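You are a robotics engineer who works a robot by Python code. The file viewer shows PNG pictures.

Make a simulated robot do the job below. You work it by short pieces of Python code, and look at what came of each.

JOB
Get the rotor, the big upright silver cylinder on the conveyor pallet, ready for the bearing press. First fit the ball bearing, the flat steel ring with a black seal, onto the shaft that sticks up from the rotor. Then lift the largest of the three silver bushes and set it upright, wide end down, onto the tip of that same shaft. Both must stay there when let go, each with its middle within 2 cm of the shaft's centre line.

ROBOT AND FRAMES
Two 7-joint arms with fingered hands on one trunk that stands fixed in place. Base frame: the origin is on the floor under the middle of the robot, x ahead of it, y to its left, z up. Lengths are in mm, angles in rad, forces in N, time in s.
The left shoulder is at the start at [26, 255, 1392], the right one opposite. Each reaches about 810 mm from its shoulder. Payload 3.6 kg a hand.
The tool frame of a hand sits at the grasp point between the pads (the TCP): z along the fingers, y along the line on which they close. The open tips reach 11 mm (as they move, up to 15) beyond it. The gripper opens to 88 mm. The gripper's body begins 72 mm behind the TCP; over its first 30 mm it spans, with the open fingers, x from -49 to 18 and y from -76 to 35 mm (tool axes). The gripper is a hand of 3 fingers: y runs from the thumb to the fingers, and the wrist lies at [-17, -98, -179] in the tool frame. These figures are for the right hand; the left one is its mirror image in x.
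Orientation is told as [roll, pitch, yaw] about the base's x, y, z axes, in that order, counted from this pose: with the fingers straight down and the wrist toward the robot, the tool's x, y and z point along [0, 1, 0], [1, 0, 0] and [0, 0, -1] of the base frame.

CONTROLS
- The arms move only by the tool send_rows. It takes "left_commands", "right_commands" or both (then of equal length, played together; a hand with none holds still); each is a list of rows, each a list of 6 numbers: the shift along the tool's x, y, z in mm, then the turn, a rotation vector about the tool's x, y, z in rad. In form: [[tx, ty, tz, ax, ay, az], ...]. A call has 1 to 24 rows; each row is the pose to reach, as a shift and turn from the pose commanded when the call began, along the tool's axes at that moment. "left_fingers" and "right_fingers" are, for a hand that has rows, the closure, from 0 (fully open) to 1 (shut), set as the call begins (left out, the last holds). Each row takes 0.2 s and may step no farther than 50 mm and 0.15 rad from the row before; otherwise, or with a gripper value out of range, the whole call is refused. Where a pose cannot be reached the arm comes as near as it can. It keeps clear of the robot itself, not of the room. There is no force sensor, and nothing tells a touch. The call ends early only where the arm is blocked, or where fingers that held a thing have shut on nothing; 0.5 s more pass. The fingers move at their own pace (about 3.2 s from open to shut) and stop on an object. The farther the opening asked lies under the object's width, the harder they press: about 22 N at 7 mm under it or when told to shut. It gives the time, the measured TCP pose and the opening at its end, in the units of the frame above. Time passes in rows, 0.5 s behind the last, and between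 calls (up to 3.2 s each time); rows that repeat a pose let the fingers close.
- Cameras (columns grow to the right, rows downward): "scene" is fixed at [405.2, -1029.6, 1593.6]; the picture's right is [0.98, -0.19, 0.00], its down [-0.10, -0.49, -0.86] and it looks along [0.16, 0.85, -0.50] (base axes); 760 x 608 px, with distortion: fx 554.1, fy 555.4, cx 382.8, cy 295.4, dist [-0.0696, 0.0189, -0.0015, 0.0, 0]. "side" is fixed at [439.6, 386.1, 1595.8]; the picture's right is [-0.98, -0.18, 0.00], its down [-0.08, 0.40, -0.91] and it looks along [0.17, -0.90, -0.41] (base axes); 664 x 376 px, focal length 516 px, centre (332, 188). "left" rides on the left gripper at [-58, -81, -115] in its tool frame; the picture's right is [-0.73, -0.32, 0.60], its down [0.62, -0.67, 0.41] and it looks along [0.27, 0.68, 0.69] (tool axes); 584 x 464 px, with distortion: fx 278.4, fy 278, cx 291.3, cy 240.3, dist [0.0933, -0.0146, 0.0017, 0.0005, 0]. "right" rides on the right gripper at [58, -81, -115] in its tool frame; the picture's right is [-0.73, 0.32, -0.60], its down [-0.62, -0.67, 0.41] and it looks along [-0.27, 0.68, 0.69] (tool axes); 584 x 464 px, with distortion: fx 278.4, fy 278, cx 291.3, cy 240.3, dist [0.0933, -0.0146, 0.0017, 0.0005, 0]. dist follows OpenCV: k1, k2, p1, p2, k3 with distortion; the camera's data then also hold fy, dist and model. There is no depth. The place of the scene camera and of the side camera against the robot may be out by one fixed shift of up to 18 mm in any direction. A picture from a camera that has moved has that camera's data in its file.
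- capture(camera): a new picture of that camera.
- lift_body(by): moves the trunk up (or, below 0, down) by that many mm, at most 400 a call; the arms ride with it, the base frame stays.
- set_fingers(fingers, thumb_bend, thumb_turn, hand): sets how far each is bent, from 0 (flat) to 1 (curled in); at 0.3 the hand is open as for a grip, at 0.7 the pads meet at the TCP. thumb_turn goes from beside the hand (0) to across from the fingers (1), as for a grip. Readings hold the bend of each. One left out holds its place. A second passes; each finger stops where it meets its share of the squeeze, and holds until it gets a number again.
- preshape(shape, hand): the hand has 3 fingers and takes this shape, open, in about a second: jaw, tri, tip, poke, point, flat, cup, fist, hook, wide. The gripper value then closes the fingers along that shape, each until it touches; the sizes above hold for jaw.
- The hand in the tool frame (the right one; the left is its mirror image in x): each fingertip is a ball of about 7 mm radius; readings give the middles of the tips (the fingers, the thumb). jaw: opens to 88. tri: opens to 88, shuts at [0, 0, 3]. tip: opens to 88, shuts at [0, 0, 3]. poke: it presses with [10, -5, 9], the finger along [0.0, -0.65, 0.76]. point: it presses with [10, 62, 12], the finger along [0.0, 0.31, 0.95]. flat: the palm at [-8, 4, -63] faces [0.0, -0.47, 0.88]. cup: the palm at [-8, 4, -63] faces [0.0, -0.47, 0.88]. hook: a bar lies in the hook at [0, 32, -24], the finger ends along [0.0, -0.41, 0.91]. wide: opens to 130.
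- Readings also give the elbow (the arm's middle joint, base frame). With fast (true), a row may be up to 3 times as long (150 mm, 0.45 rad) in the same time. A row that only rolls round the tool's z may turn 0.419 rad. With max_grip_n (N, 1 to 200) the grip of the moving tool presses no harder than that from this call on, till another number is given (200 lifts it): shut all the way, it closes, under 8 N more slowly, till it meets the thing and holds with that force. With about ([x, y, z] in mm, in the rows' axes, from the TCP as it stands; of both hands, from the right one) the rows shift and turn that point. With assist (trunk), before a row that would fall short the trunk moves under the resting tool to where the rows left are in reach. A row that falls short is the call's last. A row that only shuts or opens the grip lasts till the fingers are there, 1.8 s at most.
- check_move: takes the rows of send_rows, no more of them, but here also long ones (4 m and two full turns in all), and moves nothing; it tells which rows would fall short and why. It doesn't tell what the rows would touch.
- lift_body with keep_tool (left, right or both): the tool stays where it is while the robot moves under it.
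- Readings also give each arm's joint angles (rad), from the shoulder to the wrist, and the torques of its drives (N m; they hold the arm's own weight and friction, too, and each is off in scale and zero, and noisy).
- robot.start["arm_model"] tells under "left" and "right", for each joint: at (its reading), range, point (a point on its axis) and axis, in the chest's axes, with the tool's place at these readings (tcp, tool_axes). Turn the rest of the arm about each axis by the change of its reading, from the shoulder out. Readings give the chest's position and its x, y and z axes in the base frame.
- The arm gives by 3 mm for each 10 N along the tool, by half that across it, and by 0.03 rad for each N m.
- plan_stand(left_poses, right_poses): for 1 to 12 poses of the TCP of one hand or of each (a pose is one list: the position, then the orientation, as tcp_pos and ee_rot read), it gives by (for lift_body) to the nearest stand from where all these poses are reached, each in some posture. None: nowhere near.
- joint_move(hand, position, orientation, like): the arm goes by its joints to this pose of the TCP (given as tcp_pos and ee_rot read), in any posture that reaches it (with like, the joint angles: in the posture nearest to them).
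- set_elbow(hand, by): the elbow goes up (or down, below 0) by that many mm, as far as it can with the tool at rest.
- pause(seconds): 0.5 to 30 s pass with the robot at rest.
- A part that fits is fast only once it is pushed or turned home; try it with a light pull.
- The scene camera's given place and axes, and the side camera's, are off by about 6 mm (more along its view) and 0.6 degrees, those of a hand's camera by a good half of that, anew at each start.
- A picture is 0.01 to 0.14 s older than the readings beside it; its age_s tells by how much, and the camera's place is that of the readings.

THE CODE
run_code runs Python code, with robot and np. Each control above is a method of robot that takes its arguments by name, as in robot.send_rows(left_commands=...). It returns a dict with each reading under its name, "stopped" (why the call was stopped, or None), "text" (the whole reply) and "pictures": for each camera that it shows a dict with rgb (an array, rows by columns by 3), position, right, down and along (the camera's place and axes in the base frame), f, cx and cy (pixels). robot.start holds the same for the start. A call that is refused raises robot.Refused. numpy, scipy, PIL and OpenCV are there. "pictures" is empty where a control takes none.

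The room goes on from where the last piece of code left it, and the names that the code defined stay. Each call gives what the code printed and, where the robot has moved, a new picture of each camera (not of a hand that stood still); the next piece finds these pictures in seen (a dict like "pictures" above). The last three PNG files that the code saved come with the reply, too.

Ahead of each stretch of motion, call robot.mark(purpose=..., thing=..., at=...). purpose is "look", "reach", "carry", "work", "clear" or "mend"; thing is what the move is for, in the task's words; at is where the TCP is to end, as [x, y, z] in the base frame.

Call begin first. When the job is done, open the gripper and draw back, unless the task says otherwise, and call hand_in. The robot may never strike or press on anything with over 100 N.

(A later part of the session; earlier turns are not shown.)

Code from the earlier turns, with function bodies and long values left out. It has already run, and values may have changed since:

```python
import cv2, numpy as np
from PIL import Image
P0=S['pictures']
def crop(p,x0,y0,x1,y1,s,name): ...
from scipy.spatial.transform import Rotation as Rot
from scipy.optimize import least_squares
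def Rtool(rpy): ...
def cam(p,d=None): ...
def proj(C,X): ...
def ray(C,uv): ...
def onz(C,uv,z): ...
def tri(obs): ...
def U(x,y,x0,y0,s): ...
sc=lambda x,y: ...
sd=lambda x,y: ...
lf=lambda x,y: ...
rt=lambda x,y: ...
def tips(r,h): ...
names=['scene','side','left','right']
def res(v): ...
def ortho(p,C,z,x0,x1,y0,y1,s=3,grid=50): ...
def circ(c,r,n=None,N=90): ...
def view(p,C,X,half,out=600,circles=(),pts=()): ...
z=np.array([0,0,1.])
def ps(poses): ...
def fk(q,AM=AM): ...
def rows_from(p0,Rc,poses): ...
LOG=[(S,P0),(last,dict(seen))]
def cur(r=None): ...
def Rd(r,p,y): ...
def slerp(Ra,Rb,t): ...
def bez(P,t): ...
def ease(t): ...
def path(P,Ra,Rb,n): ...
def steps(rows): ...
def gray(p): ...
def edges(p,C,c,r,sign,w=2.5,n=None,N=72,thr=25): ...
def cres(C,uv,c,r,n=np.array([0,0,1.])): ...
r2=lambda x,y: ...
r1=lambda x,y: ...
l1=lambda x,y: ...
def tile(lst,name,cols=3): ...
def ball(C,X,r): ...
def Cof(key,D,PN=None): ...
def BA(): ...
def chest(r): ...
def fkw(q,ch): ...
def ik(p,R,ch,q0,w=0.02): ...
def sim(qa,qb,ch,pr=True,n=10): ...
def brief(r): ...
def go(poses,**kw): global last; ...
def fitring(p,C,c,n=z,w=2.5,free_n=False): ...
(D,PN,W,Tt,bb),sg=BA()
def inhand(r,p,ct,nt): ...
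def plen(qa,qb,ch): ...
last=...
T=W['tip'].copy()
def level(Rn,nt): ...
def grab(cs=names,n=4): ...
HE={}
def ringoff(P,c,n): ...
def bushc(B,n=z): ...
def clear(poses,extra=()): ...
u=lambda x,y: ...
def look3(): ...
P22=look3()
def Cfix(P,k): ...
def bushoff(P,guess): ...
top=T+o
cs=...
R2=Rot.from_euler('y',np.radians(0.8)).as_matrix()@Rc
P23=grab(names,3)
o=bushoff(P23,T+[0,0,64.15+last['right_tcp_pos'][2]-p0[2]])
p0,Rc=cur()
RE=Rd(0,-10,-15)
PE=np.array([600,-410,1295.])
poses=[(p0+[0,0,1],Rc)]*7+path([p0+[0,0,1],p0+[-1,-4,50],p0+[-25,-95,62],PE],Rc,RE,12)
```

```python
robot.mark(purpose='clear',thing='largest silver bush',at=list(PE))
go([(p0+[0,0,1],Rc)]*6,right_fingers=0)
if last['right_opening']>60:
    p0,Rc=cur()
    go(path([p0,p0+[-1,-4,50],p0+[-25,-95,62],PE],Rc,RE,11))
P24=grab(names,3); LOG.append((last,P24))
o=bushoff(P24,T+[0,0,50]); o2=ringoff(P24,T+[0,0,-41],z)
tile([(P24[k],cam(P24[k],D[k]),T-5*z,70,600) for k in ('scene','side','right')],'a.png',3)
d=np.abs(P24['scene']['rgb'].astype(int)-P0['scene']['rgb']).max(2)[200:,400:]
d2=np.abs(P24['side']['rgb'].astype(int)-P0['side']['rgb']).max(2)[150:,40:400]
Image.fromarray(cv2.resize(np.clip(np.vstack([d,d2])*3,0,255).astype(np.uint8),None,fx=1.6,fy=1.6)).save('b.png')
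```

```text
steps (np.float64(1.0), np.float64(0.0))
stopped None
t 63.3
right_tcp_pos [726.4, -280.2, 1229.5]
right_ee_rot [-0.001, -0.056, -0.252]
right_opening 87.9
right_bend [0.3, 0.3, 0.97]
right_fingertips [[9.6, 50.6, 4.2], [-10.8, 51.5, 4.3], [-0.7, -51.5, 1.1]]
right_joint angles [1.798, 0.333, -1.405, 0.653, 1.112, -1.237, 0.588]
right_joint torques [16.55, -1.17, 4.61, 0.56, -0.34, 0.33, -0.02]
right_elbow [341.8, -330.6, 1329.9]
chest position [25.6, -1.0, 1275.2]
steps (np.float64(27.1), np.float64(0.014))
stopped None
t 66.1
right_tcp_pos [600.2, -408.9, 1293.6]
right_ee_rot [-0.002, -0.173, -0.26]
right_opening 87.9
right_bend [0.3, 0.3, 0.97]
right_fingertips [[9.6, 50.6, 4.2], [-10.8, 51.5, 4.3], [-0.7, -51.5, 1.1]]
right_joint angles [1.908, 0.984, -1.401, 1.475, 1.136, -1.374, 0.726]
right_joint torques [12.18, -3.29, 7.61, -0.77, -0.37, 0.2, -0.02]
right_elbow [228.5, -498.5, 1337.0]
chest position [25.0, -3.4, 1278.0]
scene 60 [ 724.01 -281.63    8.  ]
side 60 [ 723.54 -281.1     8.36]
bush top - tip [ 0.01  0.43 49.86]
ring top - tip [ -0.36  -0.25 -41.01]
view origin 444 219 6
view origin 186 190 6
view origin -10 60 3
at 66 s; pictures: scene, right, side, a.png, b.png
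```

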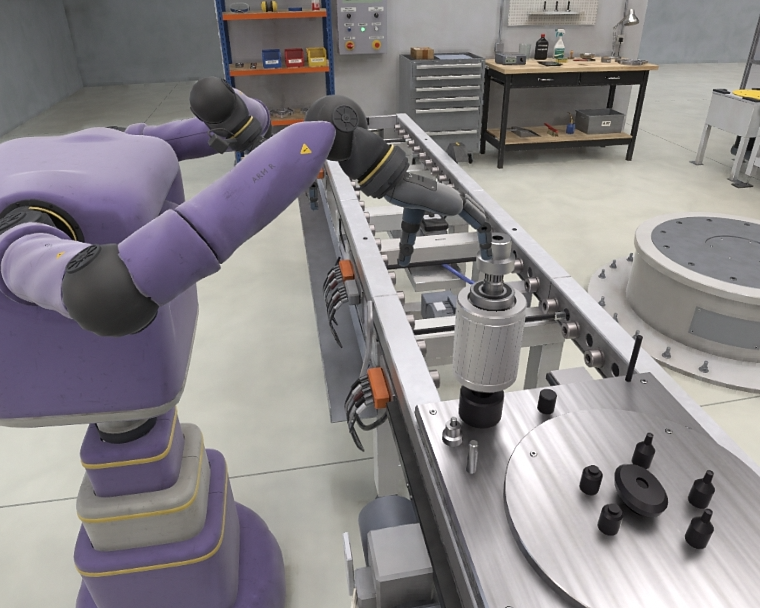

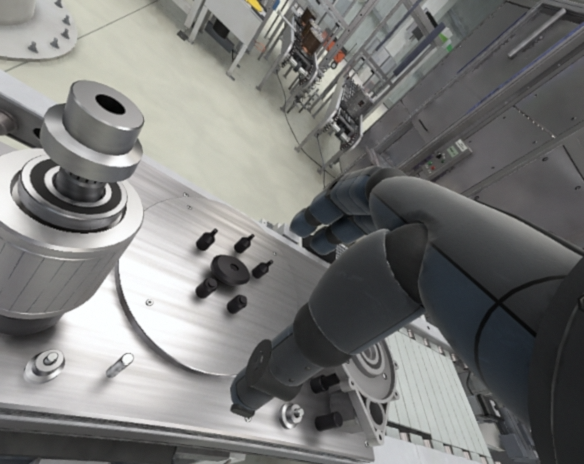

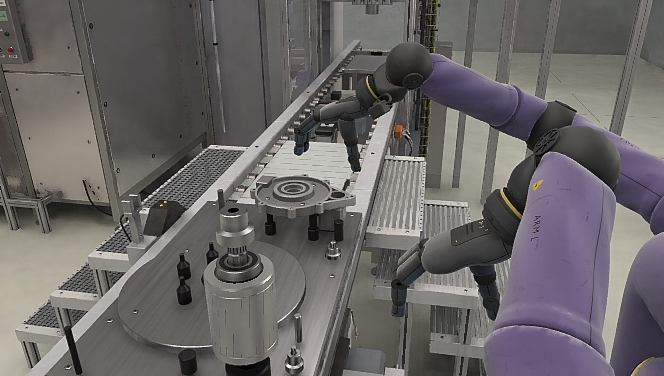

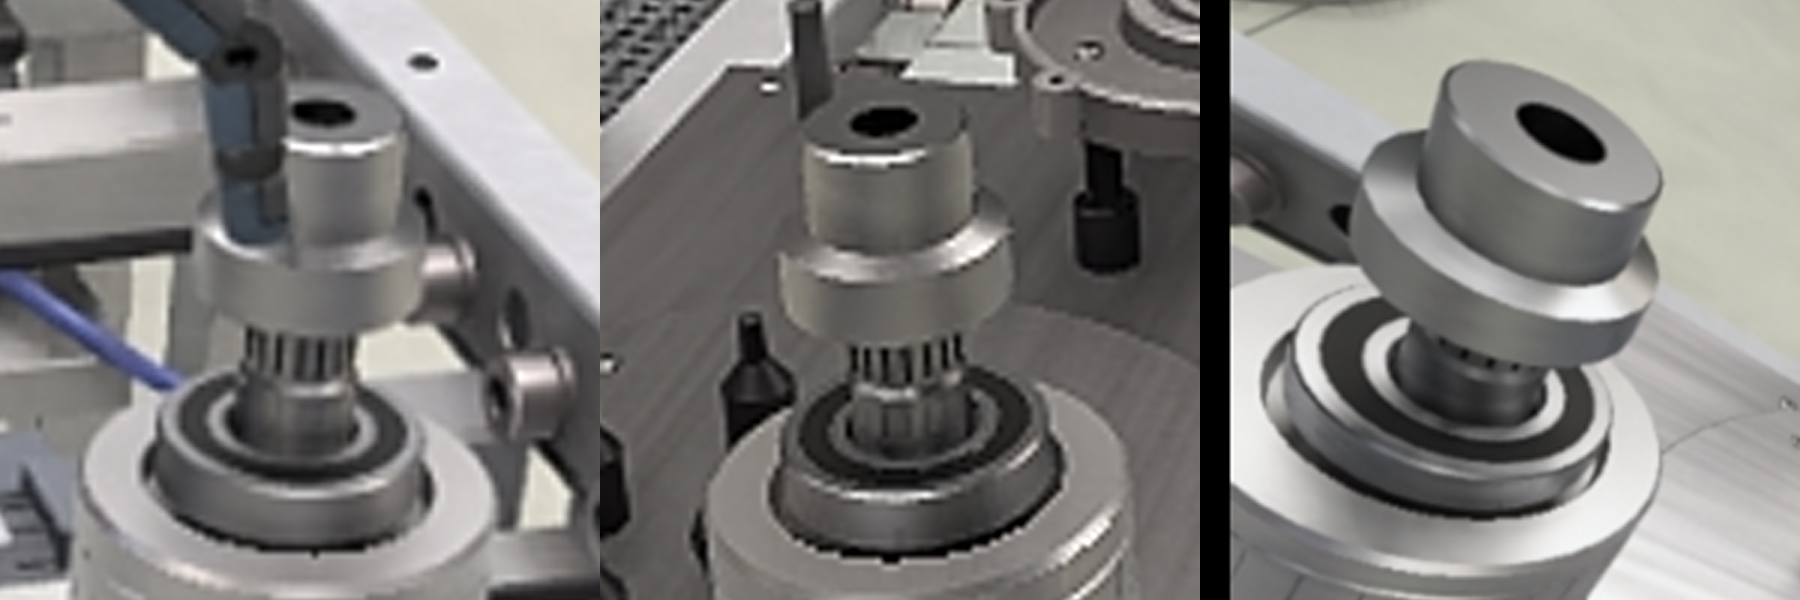

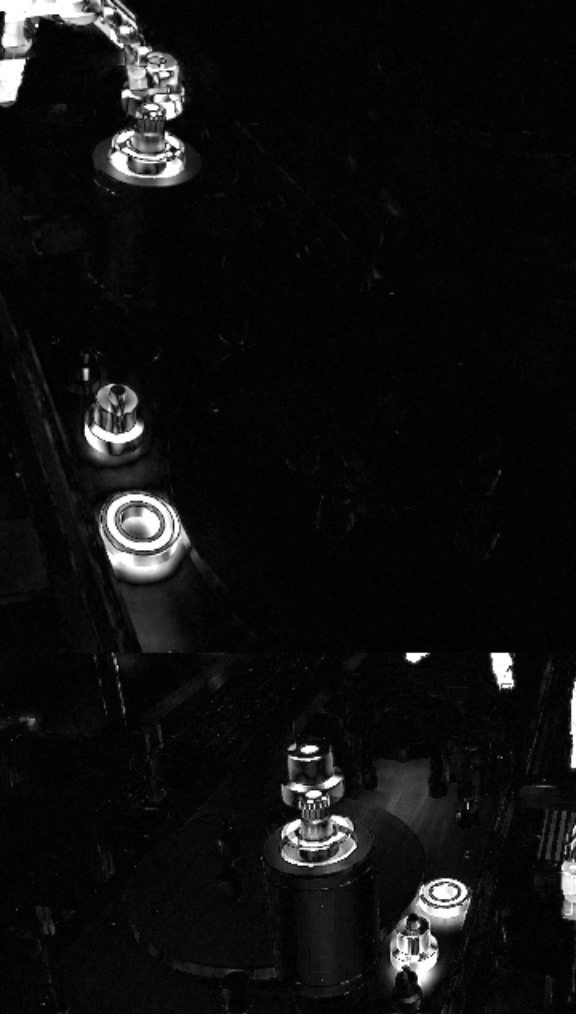

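Request:
hand_in()

```text
Handed in.
```

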